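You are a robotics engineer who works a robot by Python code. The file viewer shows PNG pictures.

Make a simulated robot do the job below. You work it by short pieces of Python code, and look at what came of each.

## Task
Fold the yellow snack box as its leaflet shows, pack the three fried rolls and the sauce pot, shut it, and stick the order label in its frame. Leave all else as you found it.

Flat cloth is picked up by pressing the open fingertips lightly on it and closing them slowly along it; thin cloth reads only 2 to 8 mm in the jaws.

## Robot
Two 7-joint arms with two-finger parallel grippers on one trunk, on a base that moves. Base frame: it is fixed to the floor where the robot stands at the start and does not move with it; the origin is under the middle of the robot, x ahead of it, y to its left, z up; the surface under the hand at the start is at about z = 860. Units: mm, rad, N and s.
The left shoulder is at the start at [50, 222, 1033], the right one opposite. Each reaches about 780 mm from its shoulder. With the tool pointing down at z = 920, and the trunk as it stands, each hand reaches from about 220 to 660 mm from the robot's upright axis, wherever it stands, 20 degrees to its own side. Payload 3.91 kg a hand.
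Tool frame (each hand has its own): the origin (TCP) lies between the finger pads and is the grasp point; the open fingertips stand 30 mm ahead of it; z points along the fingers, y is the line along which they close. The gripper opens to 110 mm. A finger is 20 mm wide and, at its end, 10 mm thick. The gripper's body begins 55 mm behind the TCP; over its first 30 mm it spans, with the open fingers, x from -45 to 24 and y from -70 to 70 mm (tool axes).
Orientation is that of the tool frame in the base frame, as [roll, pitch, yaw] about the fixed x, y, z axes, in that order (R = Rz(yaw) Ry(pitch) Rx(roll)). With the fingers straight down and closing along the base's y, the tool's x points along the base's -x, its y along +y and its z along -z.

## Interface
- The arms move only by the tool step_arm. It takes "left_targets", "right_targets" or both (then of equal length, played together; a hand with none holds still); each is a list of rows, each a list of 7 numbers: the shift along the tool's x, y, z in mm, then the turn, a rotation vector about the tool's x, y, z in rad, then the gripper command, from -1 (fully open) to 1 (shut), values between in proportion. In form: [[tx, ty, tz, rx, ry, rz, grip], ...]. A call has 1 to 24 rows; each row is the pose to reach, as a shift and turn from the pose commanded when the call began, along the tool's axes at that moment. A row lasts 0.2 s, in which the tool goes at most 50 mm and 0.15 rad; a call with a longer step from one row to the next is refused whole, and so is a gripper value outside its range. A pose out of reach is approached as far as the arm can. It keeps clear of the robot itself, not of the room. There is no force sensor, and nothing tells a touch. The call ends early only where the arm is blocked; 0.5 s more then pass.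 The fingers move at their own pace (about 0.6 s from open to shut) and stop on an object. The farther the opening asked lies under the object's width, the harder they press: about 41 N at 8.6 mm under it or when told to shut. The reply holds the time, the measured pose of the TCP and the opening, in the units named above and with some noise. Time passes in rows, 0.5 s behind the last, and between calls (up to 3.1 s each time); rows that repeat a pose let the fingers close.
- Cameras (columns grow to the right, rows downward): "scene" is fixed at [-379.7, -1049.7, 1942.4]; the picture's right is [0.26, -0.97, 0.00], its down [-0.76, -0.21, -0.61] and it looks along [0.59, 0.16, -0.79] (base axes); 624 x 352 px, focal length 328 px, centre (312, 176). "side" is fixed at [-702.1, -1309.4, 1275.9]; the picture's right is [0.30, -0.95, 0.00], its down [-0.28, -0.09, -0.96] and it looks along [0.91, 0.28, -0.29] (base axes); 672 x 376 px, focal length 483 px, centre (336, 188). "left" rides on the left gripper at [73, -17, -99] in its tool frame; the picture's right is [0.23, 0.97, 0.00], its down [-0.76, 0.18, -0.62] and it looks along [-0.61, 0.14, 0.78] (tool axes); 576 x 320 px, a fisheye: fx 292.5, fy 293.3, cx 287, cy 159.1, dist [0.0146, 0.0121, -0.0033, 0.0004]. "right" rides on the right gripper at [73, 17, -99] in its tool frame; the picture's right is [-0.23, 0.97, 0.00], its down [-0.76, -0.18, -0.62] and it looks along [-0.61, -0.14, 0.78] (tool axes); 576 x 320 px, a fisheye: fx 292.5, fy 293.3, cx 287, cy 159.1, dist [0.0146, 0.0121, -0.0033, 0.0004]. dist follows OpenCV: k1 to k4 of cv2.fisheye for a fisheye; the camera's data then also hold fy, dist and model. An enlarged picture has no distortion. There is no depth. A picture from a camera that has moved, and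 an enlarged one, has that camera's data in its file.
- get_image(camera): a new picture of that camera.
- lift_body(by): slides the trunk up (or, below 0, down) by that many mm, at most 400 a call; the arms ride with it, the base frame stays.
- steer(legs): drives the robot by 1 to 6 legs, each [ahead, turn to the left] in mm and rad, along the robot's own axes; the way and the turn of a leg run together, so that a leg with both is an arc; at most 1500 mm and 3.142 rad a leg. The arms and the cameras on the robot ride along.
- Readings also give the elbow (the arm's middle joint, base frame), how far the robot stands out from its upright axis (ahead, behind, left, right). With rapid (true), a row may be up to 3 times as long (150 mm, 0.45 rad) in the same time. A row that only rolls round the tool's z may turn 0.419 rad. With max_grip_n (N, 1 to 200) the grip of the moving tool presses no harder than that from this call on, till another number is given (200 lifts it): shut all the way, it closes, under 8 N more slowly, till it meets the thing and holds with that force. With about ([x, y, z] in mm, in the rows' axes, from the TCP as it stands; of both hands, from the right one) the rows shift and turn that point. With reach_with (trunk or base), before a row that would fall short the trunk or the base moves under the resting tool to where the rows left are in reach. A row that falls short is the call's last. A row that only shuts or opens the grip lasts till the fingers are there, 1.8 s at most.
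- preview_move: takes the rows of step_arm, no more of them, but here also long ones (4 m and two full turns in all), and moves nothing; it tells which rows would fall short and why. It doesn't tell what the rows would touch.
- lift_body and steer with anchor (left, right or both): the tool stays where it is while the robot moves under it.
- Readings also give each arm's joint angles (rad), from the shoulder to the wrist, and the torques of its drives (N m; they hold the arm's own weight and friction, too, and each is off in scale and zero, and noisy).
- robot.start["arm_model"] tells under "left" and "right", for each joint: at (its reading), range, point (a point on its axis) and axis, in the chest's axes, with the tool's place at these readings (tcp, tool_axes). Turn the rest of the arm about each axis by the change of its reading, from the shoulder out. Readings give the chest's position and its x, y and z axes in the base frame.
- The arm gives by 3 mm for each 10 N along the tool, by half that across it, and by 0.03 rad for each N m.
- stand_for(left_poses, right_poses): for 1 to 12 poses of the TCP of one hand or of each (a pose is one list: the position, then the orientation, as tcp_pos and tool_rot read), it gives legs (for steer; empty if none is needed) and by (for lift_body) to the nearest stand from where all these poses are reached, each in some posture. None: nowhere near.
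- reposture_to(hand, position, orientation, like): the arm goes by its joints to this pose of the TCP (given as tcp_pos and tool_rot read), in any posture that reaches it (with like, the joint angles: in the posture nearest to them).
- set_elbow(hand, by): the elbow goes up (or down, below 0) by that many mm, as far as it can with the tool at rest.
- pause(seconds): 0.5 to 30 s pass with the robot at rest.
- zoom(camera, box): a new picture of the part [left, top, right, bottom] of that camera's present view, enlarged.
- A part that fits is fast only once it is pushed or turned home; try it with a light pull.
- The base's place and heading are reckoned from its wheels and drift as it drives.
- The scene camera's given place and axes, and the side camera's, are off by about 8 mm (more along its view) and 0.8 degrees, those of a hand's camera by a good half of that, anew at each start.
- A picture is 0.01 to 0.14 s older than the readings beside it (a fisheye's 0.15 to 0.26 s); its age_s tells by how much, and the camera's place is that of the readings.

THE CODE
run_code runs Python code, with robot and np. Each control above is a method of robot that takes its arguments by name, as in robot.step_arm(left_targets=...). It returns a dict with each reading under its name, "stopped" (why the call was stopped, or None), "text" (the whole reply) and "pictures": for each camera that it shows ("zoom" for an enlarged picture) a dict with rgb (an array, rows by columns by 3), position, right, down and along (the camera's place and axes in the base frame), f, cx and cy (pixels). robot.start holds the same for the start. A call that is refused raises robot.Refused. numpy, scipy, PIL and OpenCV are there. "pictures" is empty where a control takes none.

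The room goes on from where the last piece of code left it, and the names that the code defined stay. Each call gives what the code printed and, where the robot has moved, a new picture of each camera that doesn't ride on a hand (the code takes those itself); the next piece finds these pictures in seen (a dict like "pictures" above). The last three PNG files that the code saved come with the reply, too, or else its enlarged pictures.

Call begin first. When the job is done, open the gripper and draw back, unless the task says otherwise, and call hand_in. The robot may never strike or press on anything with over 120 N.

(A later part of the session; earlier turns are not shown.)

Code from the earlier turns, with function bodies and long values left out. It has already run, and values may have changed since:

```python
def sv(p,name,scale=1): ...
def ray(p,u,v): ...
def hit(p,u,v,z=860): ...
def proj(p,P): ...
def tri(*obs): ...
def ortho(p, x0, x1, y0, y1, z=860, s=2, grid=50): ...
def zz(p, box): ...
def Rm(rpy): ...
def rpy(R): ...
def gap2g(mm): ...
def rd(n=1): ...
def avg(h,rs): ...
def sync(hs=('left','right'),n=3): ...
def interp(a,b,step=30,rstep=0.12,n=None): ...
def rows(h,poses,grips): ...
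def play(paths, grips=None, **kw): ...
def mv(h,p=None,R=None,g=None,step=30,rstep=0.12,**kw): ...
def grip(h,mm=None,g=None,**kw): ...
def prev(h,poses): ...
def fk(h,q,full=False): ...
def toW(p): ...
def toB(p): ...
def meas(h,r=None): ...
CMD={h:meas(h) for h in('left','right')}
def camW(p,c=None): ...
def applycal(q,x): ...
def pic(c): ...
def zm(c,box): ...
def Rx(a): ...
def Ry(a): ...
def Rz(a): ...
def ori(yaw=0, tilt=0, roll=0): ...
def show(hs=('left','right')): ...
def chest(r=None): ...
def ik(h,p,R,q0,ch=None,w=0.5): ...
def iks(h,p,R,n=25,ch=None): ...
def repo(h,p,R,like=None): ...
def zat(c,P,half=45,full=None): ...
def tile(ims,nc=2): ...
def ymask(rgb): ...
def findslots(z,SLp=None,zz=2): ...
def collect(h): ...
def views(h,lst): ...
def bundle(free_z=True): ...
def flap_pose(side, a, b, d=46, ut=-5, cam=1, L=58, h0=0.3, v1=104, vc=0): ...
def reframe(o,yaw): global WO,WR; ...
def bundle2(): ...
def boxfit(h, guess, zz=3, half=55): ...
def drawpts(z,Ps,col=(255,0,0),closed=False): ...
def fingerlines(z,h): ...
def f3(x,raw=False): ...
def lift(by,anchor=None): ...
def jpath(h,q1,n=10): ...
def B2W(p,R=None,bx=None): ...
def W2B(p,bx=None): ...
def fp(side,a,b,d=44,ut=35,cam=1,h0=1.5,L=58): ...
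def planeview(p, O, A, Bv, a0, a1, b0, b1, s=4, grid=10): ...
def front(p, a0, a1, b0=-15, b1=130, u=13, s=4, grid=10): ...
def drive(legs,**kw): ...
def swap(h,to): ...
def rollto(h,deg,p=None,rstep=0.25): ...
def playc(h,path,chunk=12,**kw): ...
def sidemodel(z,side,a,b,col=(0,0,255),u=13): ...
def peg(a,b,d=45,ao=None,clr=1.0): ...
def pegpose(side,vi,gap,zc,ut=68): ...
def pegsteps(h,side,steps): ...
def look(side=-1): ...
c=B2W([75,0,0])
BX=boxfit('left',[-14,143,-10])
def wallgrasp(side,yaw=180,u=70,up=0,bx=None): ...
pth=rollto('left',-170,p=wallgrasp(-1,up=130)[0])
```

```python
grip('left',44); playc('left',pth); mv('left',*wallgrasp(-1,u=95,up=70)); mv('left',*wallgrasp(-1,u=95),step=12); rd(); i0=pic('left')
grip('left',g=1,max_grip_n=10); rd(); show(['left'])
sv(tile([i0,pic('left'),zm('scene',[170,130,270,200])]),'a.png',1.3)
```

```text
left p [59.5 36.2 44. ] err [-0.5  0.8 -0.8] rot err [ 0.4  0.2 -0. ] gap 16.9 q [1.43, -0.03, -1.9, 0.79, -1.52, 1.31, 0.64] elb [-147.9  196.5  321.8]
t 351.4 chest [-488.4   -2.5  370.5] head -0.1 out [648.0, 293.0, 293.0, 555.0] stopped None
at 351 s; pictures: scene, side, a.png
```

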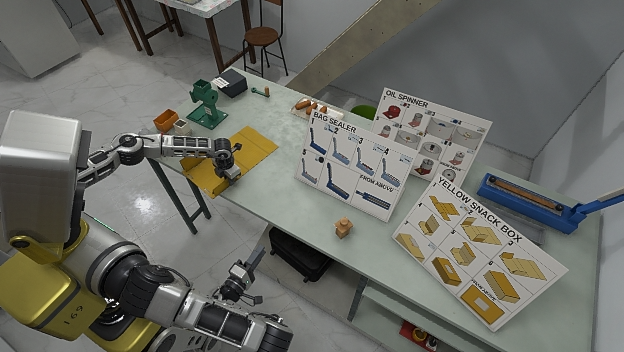

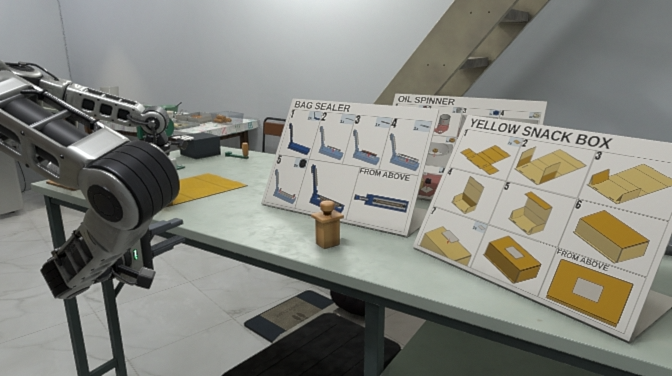

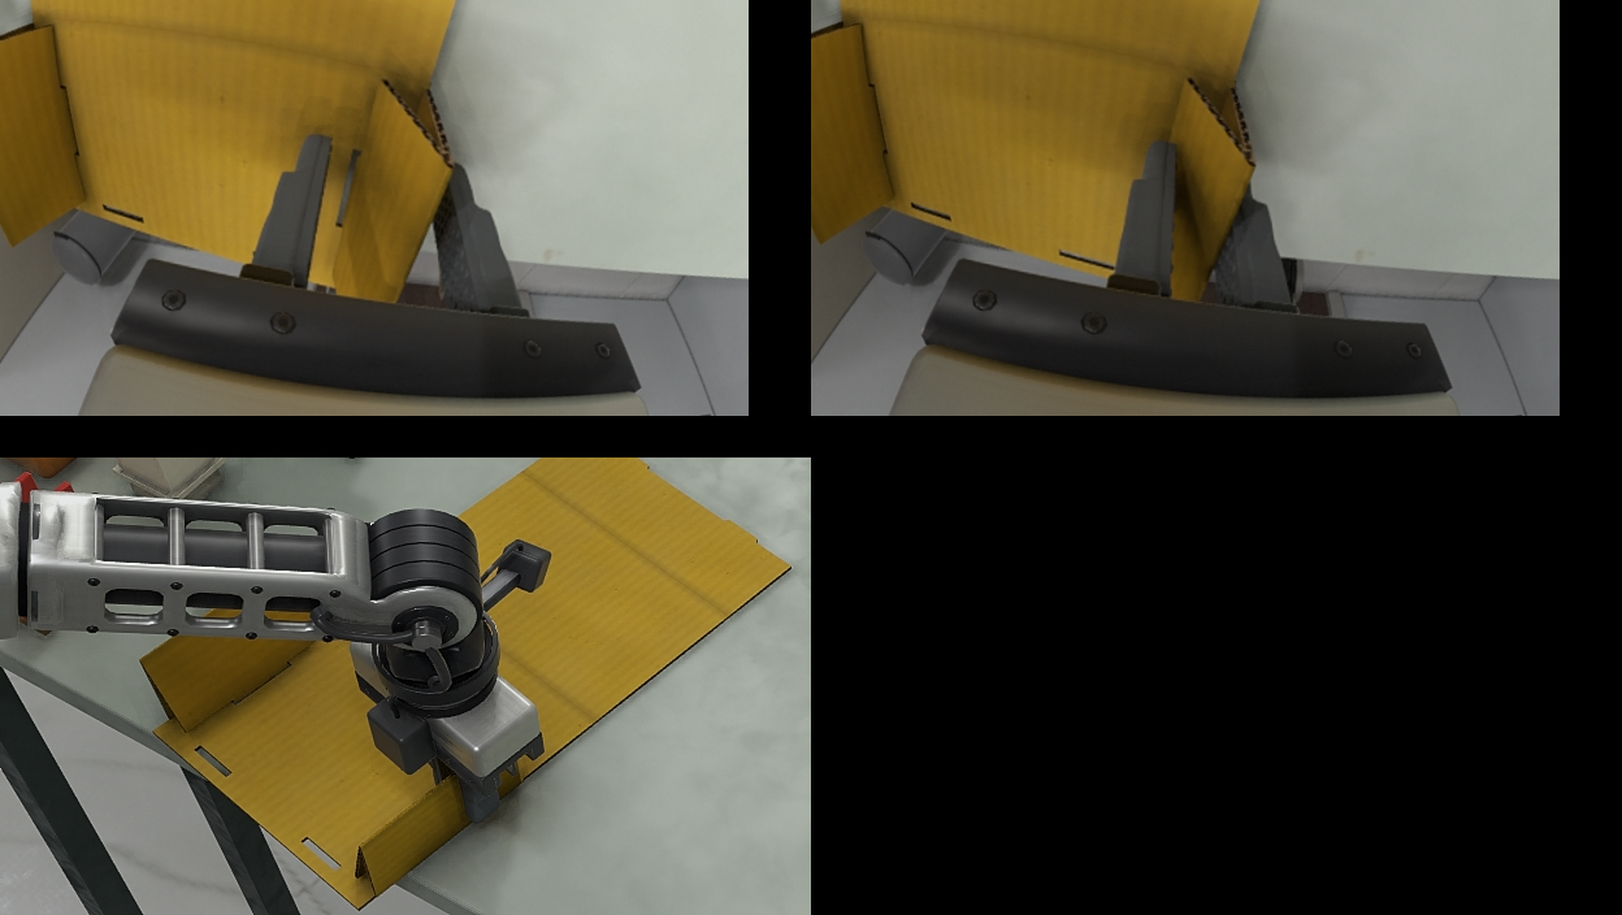

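```python
def bxc(cu,cv,yaw,uc=75):
    o=np.array([cu,cv])-Rz(yaw)[:2,:2]@[uc,0]; return np.array([o[0],o[1],yaw])
def turnpath(a,b,n):
    out=[]
    for t in np.linspace(0,1,n+1)[1:]:
        c=np.array(a)+(np.array(b)-np.array(a))*t; p,R=wallgrasp(-1,u=95,bx=bxc(*c)); out.append((p+[0,0,1],R))
    return out
c0=[*B2W([75,0,0])[:2],BX[2]]
playc('left',turnpath(c0,[56,137,-50],14),14); rd(); show(['left'])
sv(ortho(zm('scene',[130,55,420,230]),-60,420,-400,400,z=3,s=1.5,grid=50),'a.png')
```

```text
left p [-7.9 57.6 45.3] err [-0.1  0.3 -0.5] rot err [ 0.4 -0.3  0.1] gap 16.7 q [1.52, 0.24, -1.97, 1.4, -1.67, 1.2, 0.33] elb [-151.7  276.9  347.2]
t 355.0 chest [-488.4   -2.5  370.5] head -0.1 out [557.0, 293.0, 344.0, 555.0] stopped None
at 355 s; pictures: scene, side, a.png
```

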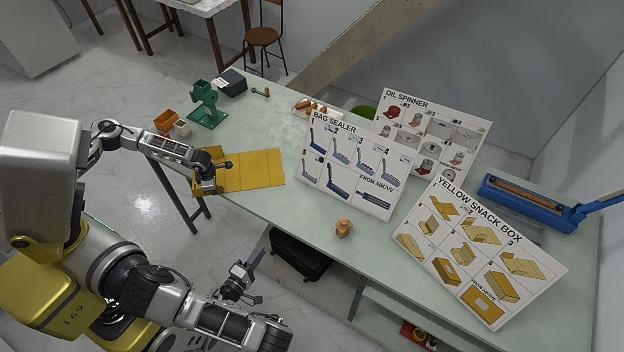

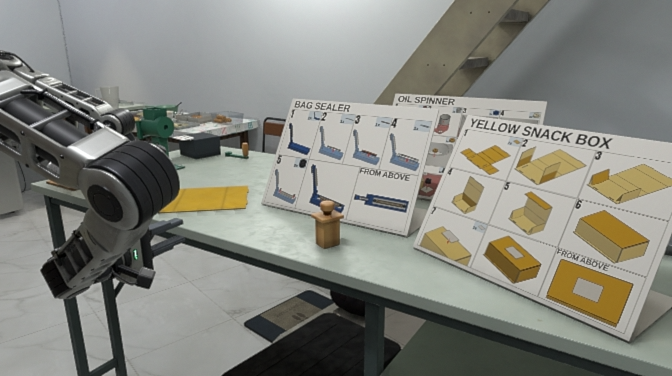

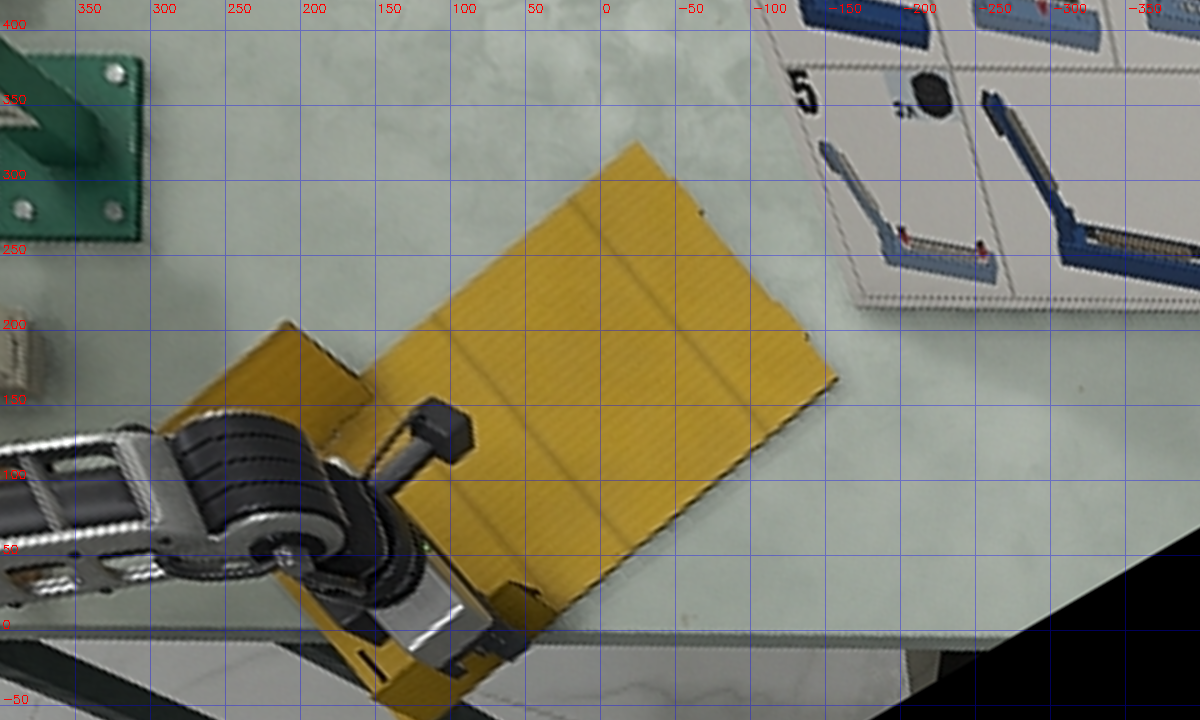

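```python
playc('left',turnpath([56,137,-50],[58,135,-90],14),14); playc('left',turnpath([58,135,-90],[75,65,-90],8)); rd()
BX=bxc(75,65,-90); print(BX)
mv('left',*wallgrasp(-1,u=95)); grip('left',44); mv('left',*wallgrasp(-1,u=95,up=110),step=15)
pth=rollto('left',90,p=[-20,110,200]); playc('left',pth); mv('left',[-10,110,200],ori(0,0),g=-1); rd(); show()
BX=boxfit('left',BX); sv(ortho(pic('left'),-50,300,-260,300,z=3,s=2.2,grid=20),'a.png')
```

```text
[ 75. 140. -90.]
left p [ -9.6 110.1 199.5] err [ 0.4  0.1 -0.5] rot err [0.3 0.2 0. ] gap 109.9 q [1.77, 0.47, -1.81, 1.55, -1.39, 1.43, -2.12] elb [-174.2  341.6  426.9]
right p [-157.4 -268.3   70.7] err [ 2.6 -0.3  0.7] rot err [-0.2  0.  -0.1] gap 24.5 q [0.53, 1.16, -1.87, 2.12, -1.28, -1.52, 0.63] elb [-371.1 -486.4  257.2]
t 369.1 chest [-489.5   -1.8  375.9] head -0.1 out [527.0, 293.0, 409.0, 554.0] stopped None
box [78.11, 140.3, -89.32] slots [1, 2, 3] res [-0.6 -0.1 -0.1  0.3  0.7 -0.1]
at 369 s; pictures: scene, side, a.png
```

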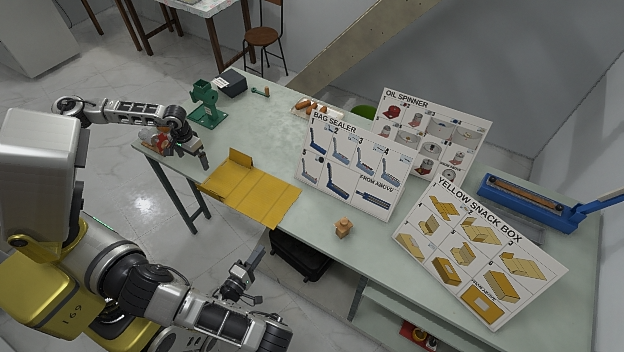

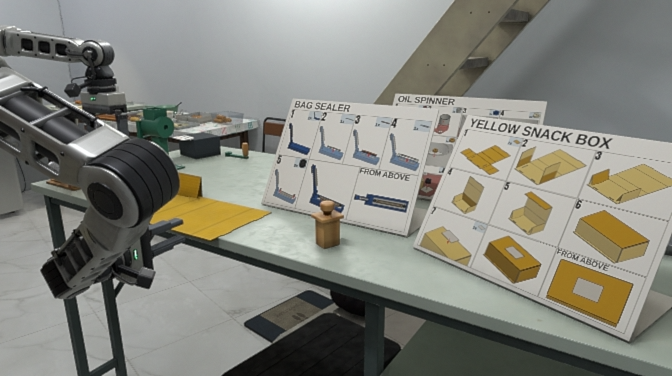

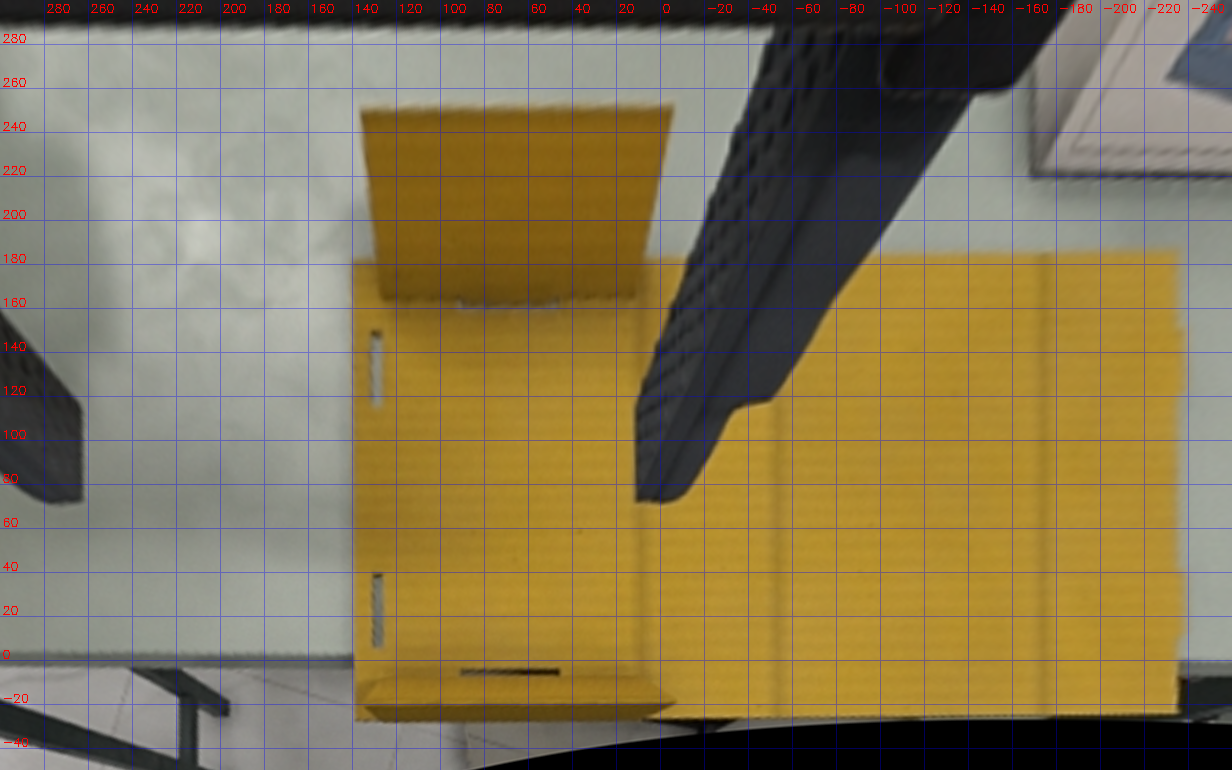

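```python
L3,L4,L5=62,120.5,60.5
def chain(t3,t4,t5):
    th=np.radians(np.cumsum([t3,t4,t5])); P=[np.array([130.5,1.5])]
    for L,t in zip((L3,L4,L5),th): P.append(P[-1]+L*np.array([np.cos(t),np.sin(t)]))
    return P,th
def cpose(t3,t4,t5,panel=2,d=44,depth=17,cam=-1):
    P,th=chain(t3,t4,t5); dv=np.array([np.cos(th[panel]),0,np.sin(th[panel])])
    c=np.array([P[panel][0],-104+depth-30,P[panel][1]])+d*dv
    zt=np.array([0,1.,0]); xt=-dv*cam
    return B2W(c,np.stack([xt,np.cross(zt,xt),zt],1))
def chainmodel(z,t3,t4,t5,v=-104,col=(0,0,255)):
    P,_=chain(t3,t4,t5); P=[np.array([0,1.5])]+P; pts=[]
    for a,b in zip(P[:-1],P[1:]): pts+=[a+(b-a)*t for t in np.linspace(0,1,8)]
    return drawpts(z,[B2W([p[0],v,p[1]]) for p in pts],col)
def profile(p,a0=-20,a1=380,b0=-15,b1=260,v=-104,s=3,grid=20):
    return planeview(p,B2W([0,v,0]),Rz(BX[2])@[1,0,0],[0,0,1],a0,a1,b0,b1,s,grid)
mv('left',[72,100,120],g=gap2g(36)); mv('left',[72,100,40],step=20); mv('left',[72,100,25],step=3)
mv('right',*cpose(0,0,0,depth=-15)); rd(); show()
f=pic('right'); z=zat('right',B2W([357,-104,2]),70,f); sv(tile([f,fingerlines(chainmodel(z,0,0,0),'right')]),'a.png',1.3)
print(prev('right',[cpose(t,0,0) for t in range(0,93,5)]))
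```

```text
left p [71.8 99.2 32. ] err [-0.2 -0.8  7. ] rot err [ 0.  -0.2 -0.1] gap 37.2 q [1.4, 0.16, -1.86, 0.84, -1.49, 1.22, -2.47] elb [-150.8  254.4  319.5]
right p [ -66.7 -218.     2.4] err [-0.   0.4  0.9] rot err [-0.3  0.1 -0.3] gap 24.5 q [0.58, 0.83, -1.75, 1.71, -1.14, -1.37, 0.67] elb [-319.4 -427.9  191.7]
t 376.4 chest [-490.3   -1.7  376.5] head -0.1 out [610.0, 293.0, 322.0, 495.0] stopped None
every row is in reach
at 376 s; pictures: scene, side, a.png
```

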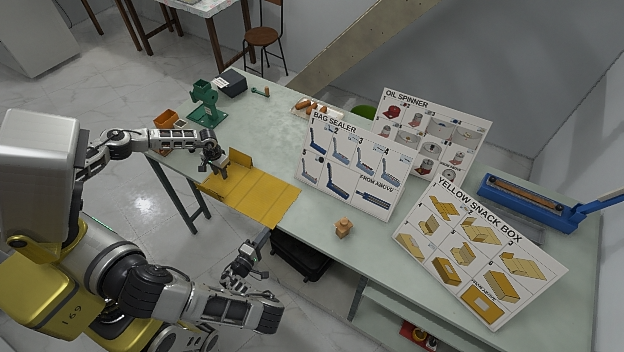

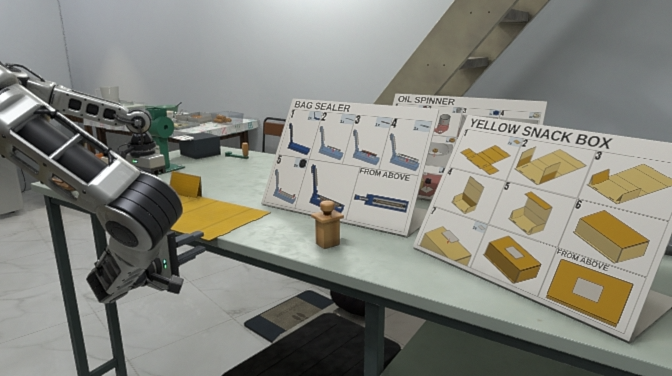

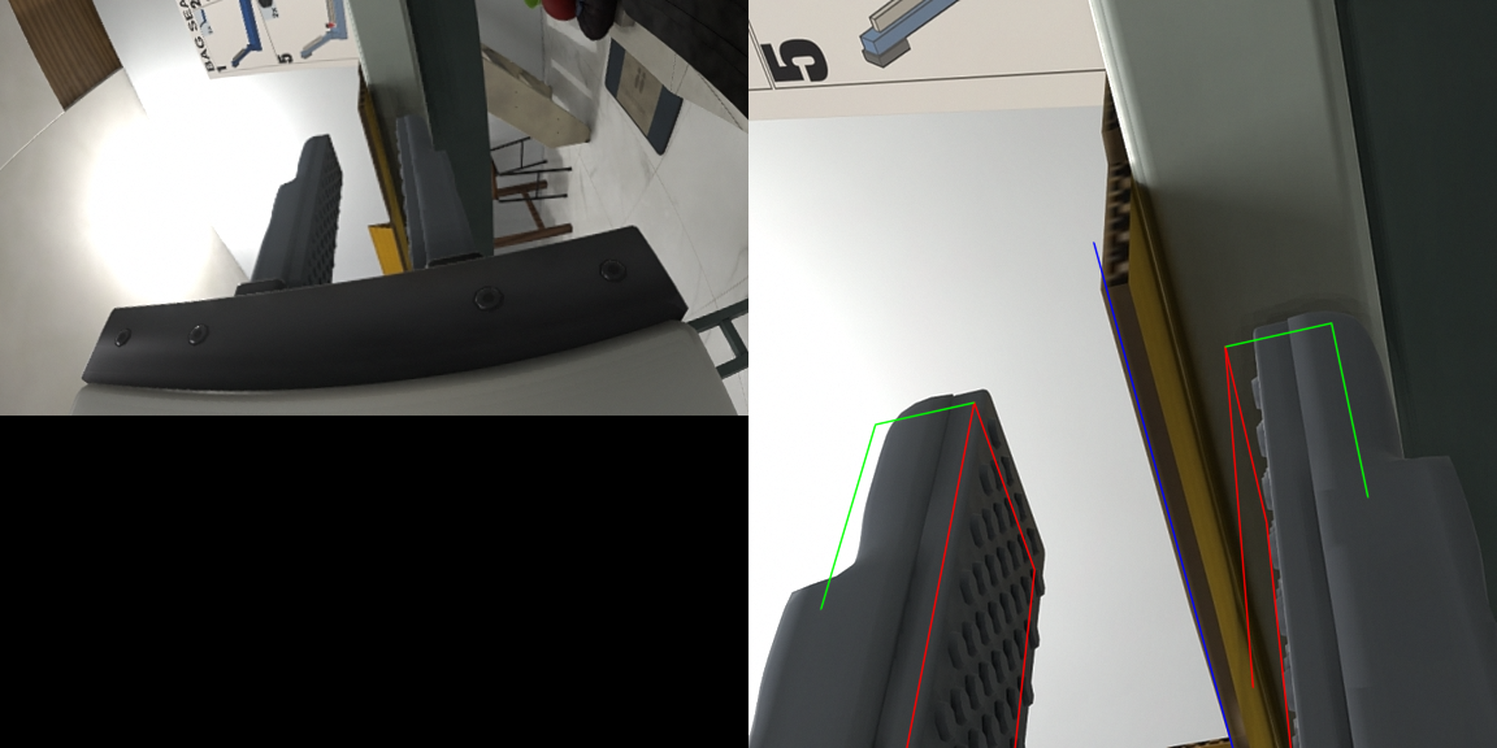

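```python
z=zm('scene',[195,150,305,232])
im=planeview(z,B2W([0,0,3]),Rz(BX[2])@[1,0,0],Rz(BX[2])@[0,1,0],-10,390,-120,120,s=4,grid=10); sv(im,'a.png')
```

```text
at 376 s; pictures: a.png
```

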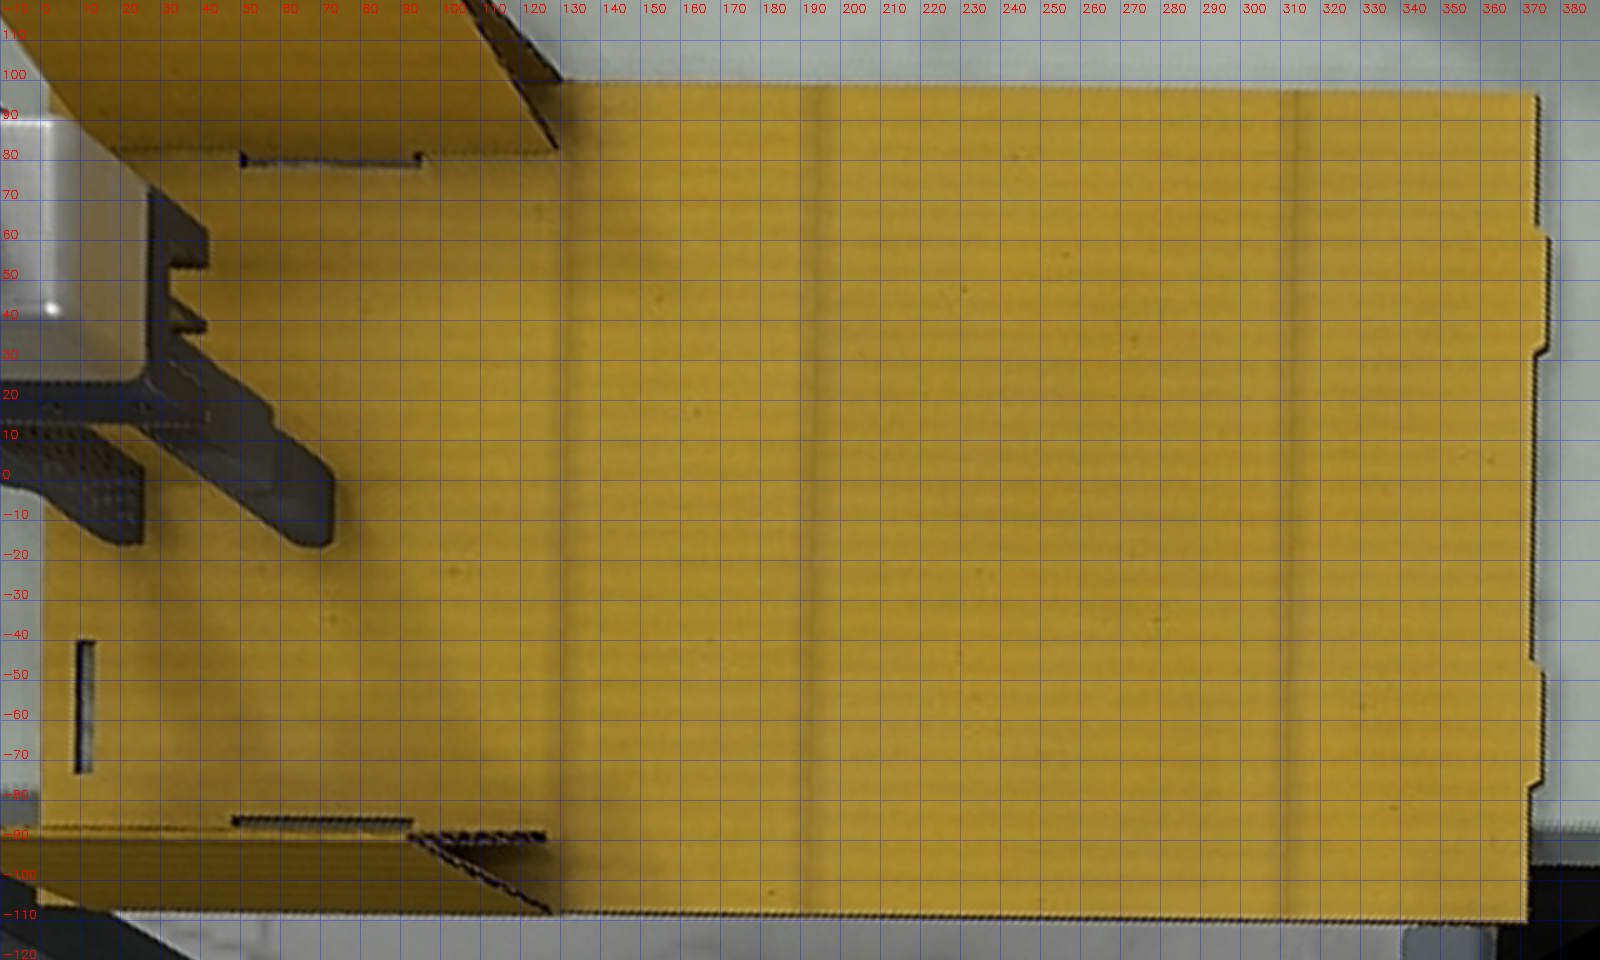

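```python
L3,L4,L5=62,120,60; BX[2]=-89.8
mv('right',*cpose(0,0,0,depth=18),step=10); grip('right',g=1,max_grip_n=10); show(['right'])
playc('right',[cpose(t,0,0,depth=18) for t in np.arange(1.5,46,1.5)],15); rd(); show()
sv(tile([profile(zm('scene',[175,125,315,230]),s=2),zm('side',[120,110,290,250])]),'a.png',1.2)
```

```text
right p [ -36.3 -217.5    1.8] err [ 0.4 -0.9  0.3] rot err [-0.3 -0.1  0.3] gap 1.9 q [0.64, 0.79, -1.74, 1.64, -1.1, -1.32, 0.69] elb [-303.5 -419.5  192.9]
t 379.0 chest [-490.1   -1.9  372.9] head -0.1 out [610.0, 293.0, 323.0, 488.0] stopped None
left p [71.9 99.6 32. ] err [-0.1 -0.4  7. ] rot err [ 0.  -0.2 -0.1] gap 37.2 q [1.4, 0.16, -1.86, 0.84, -1.49, 1.22, -2.46] elb [-150.6  254.6  318. ]
right p [ -36.8 -151.8  161.3] err [ 0.1 -1.4 -0. ] rot err [-0.4 -0.   0. ] gap 2.5 q [0.92, 0.82, -1.73, 2.17, -0.76, -1.49, -0.56] elb [-261.7 -426.3  243. ]
t 386.1 chest [-491.    -2.   375.6] head -0.1 out [611.0, 293.0, 322.0, 490.0] stopped None
at 386 s; pictures: scene, side, a.png
```

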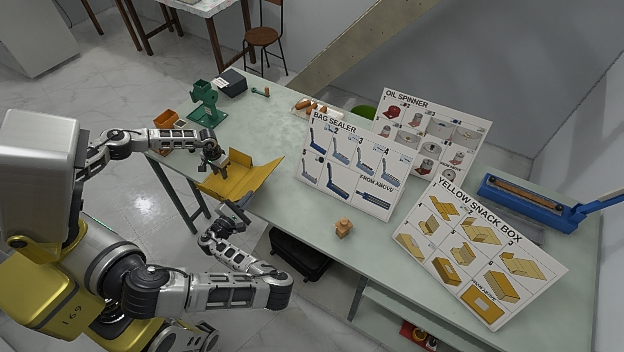

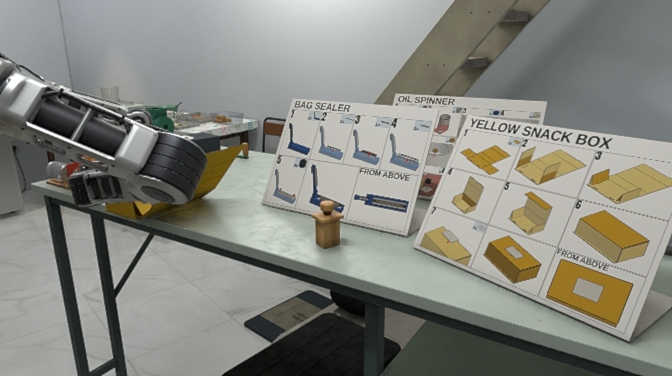

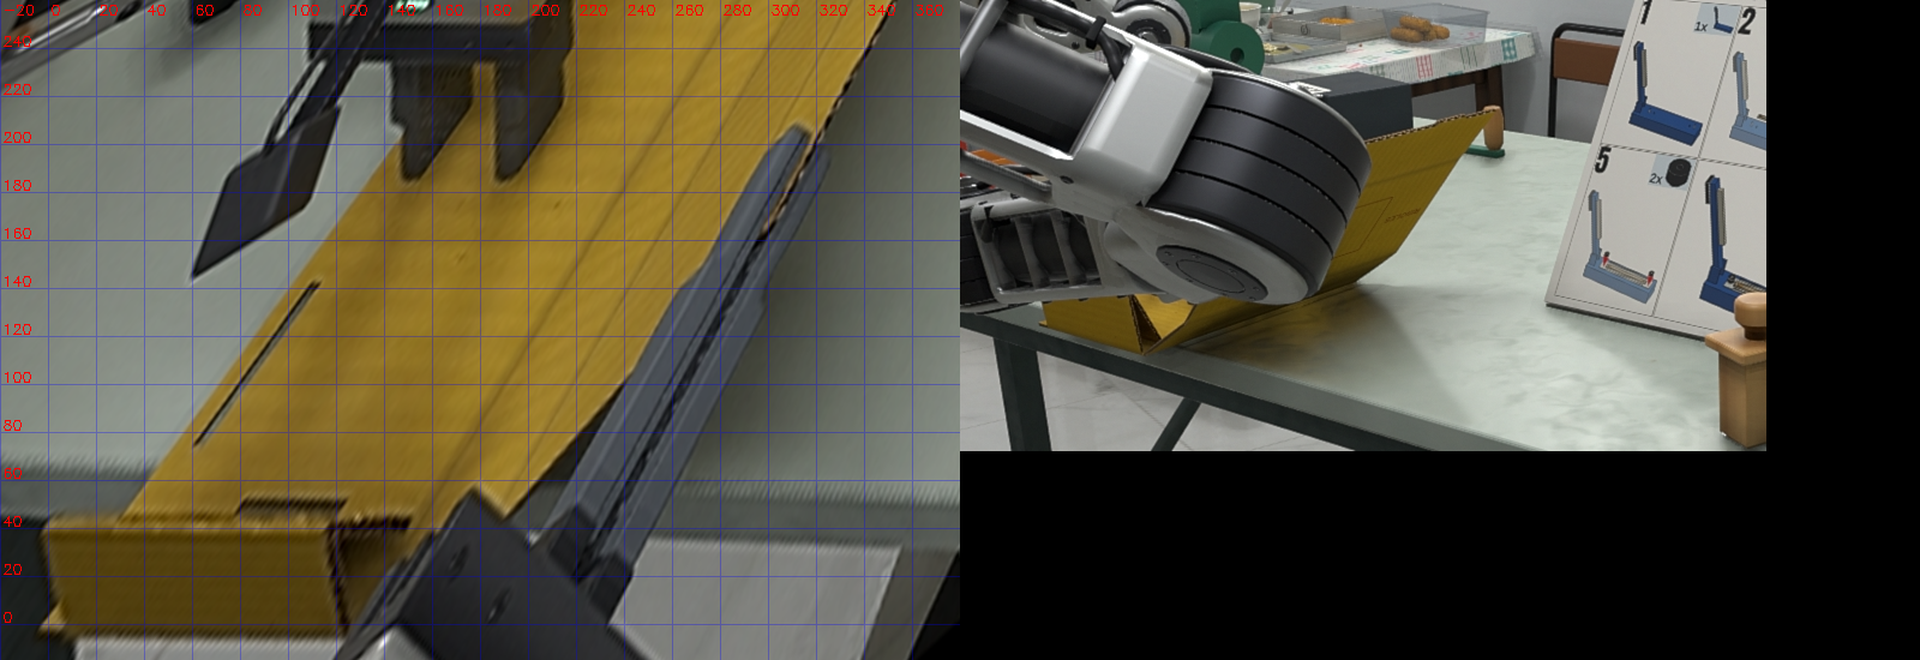

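```python
playc('right',[cpose(t,0,0,depth=18,d=44+min(1.2,(t-45)/10)) for t in np.arange(47,91,2)],12); rd(); show()
sv(tile([pic('right'),zm('scene',[175,115,295,215]),zm('side',[100,80,290,250]),pic('left')]),'a.png',1.3)
```

```text
left p [71.8 99.8 32. ] err [-0.2 -0.2  7. ] rot err [ 0.  -0.2 -0.2] gap 36.9 q [1.4, 0.16, -1.86, 0.84, -1.49, 1.22, -2.47] elb [-147.7  253.2  318. ]
right p [-36.7   5.8 228.4] err [ 0.7  0.4 -0.3] rot err [-0.1 -0.2 -0.1] gap 2.4 q [1.17, 0.26, -1.75, 2.03, -0.46, -1.84, -1.48] elb [-168.5 -275.3  255.8]
t 391.7 chest [-490.2   -2.6  374.4] head -0.1 out [610.0, 293.0, 323.0, 338.0] stopped None
at 392 s; pictures: scene, side, a.png
```

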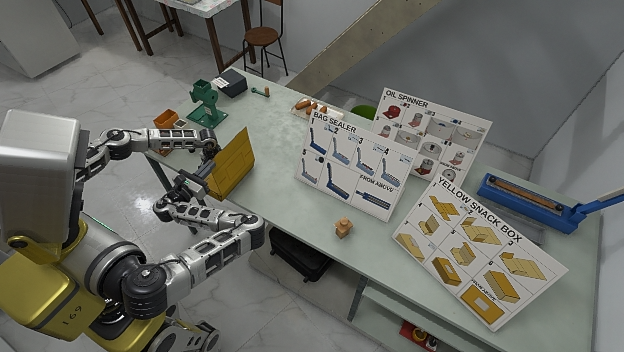

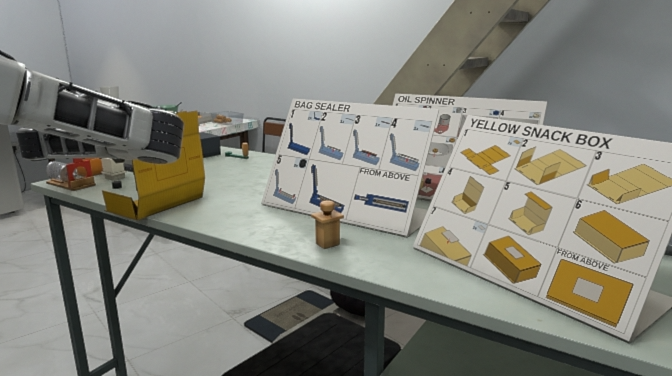

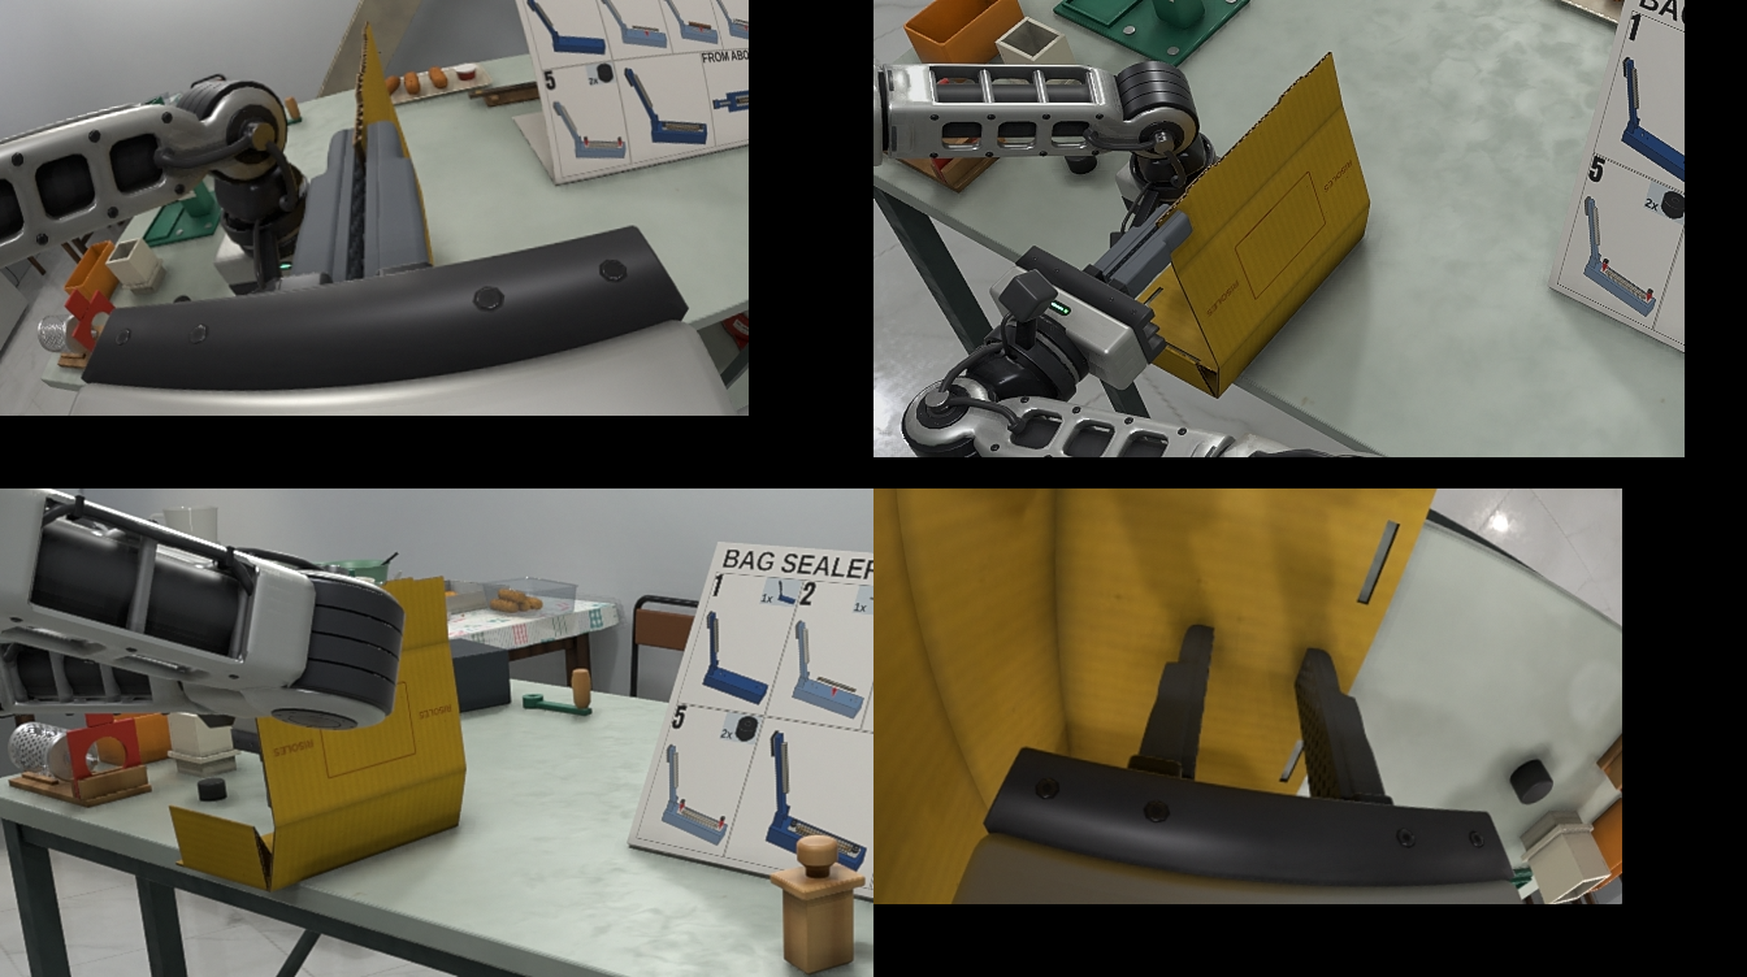

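```python
playc('right',[cpose(t,0,0,depth=18,d=45.2) for t in np.arange(92,100,1.5)],12); rd(4); show()
ims=[zm('scene',[175,115,295,215]),zm('side',[90,170,200,235])]
playc('right',[cpose(t,0,0,depth=18,d=45) for t in np.arange(96,55,-3)],14); grip('right',80); rd(2)
ims+=[pic('right'),zm('side',[100,80,290,250])]
sv(tile(ims),'a.png',1.3)
```

```text
left p [ 73.4 100.5  32.2] err [1.4 0.5 7.2] rot err [ 0.  -0.2 -0.2] gap 36.9 q [1.4, 0.16, -1.86, 0.84, -1.49, 1.22, -2.47] elb [-147.7  253.2  318. ]
right p [-37.3  46.3 225.6] err [ 0.2 -0.5  0. ] rot err [-0.2 -0.3 -0.2] gap 2.4 q [1.2, 0.11, -1.78, 1.9, -0.41, -1.86, -1.64] elb [-159.9 -232.6  262.2]
t 395.4 chest [-490.1   -2.6  374.4] head -0.1 out [611.0, 293.0, 323.0, 295.0] stopped None
at 401 s; pictures: scene, side, a.png
```

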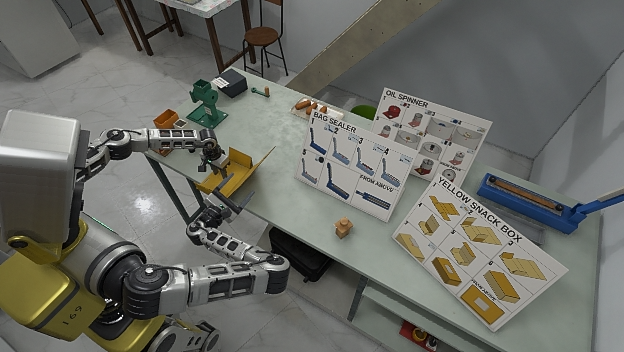

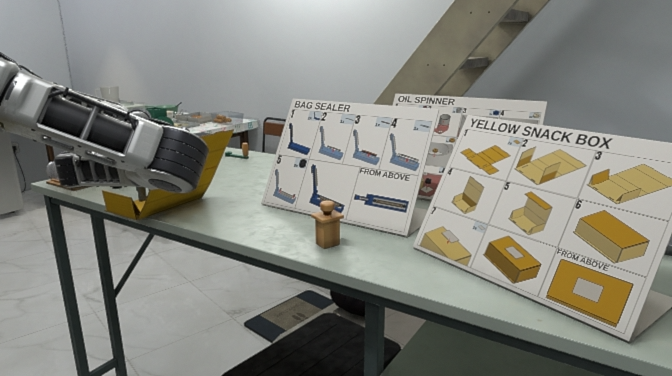

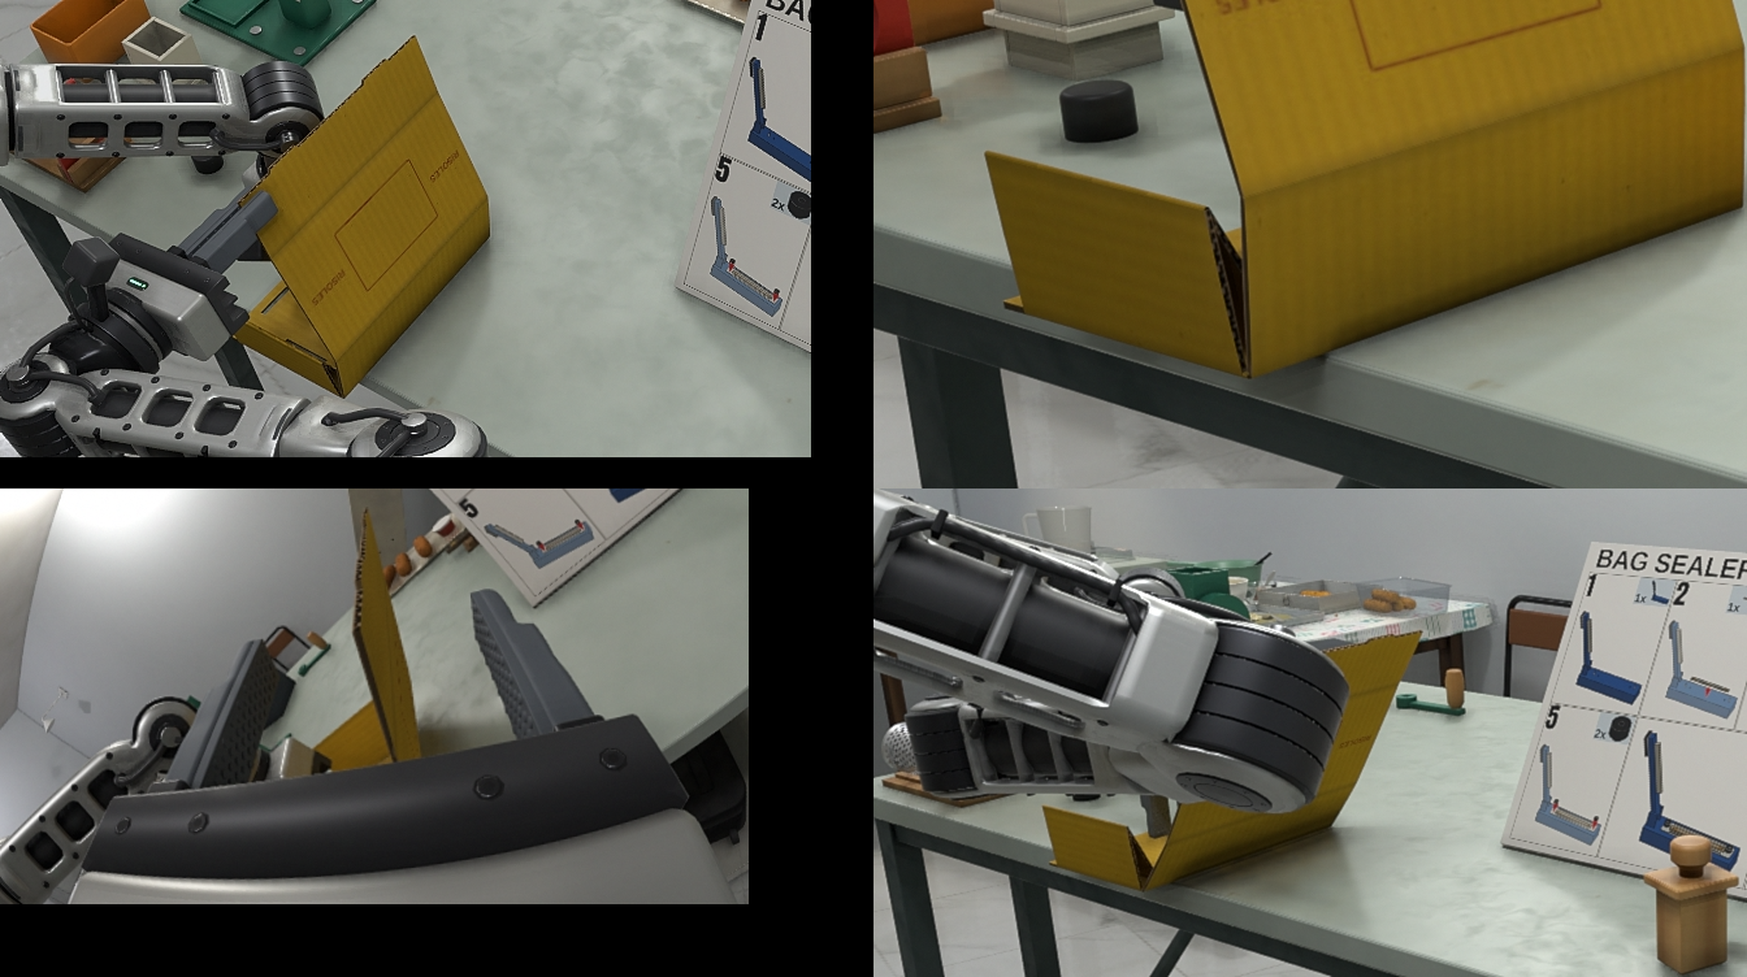

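```python
mv('right',*cpose(57,0,0,depth=-25),step=15)
p=B2W([250,-215,110]); R=ori(15,90,180)
print(prev('right',interp(CMD['right'],(p,R),n=5)))
mv('right',p,R,g=-1); rd(); show(['right'])
f=pic('right'); sv(tile([f,profile(f,100,340,-15,240,s=3.2,grid=10)]),'a.png',1.2)
```

```text
every row is in reach
right p [-135.6 -110.5  110.7] err [ 0.5 -0.1  0.7] rot err [-0.2  0.  -0. ] gap 110.2 q [0.94, 0.76, -2.15, 2.22, -1.05, -1.58, -1.2] elb [-256.9 -414.   232.3]
t 404.3 chest [-491.5   -1.5  373.8] head -0.1 out [611.0, 293.0, 323.0, 486.0] stopped None
at 404 s; pictures: scene, side, a.png
```

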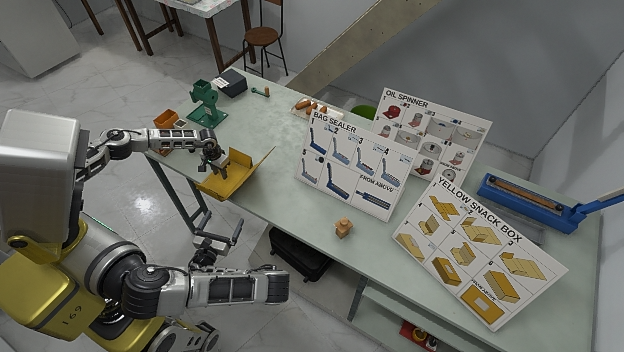

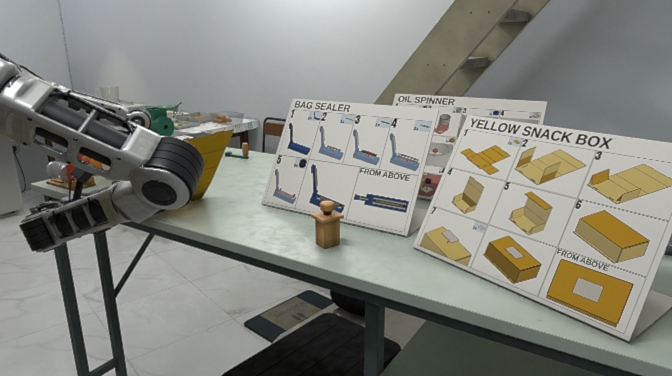

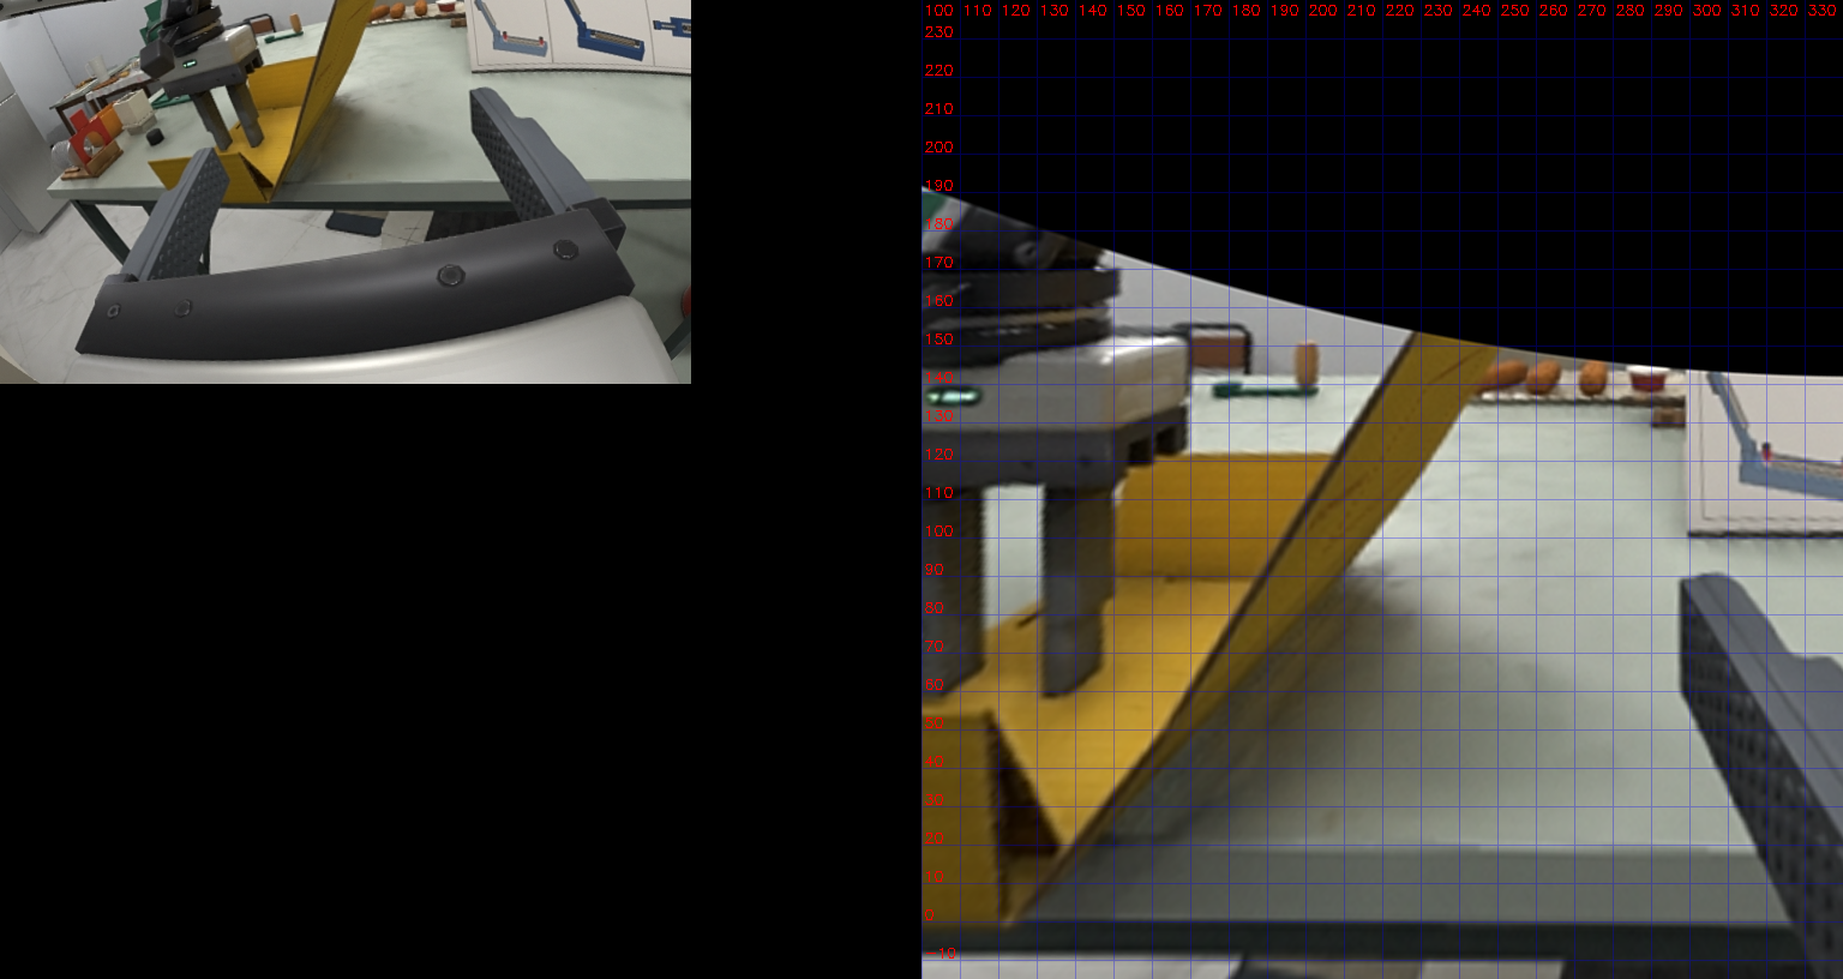

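```python
mv('left',[72,100,60],step=10); mv('left',[-10,130,200],ori(0,0),g=-1); rd()
BX=boxfit('left',BX); rd(); f=pic('left')
sv(tile([chainmodel(chainmodel(dict(f),51,7,0),51,7,0,v=104),chainmodel(pic('right'),51,7,0)]),'a.png',1.6)
```

```text
few slots {}
Traceback (most recent call last):
  File "code61", line 4, in <module>
    sv(tile([chainmodel(chainmodel(dict(f),51,7,0),51,7,0,v=104),chainmodel(pic('right'),51,7,0)]),'a.png',1.6)
                        ~~~~~~~~~~^^^^^^^^^^^^^^^^
  File "code55", line 15, in chainmodel
    return drawpts(z,[B2W([p[0],v,p[1]]) for p in pts],col)
                      ~~~^^^^^^^^^^^^^^^
  File "code25", line 4, in B2W
    bx=BX if bx is None else bx; Rr=Rz(bx[2]); q=Rr@np.array(p,float)+[bx[0],bx[1],0]
                                       ~~^^^
TypeError: 'NoneType' object is not subscriptable
at 408 s; pictures: scene, side, 678_zoom.png, 679_zoom.png, 680_zoom.png
```

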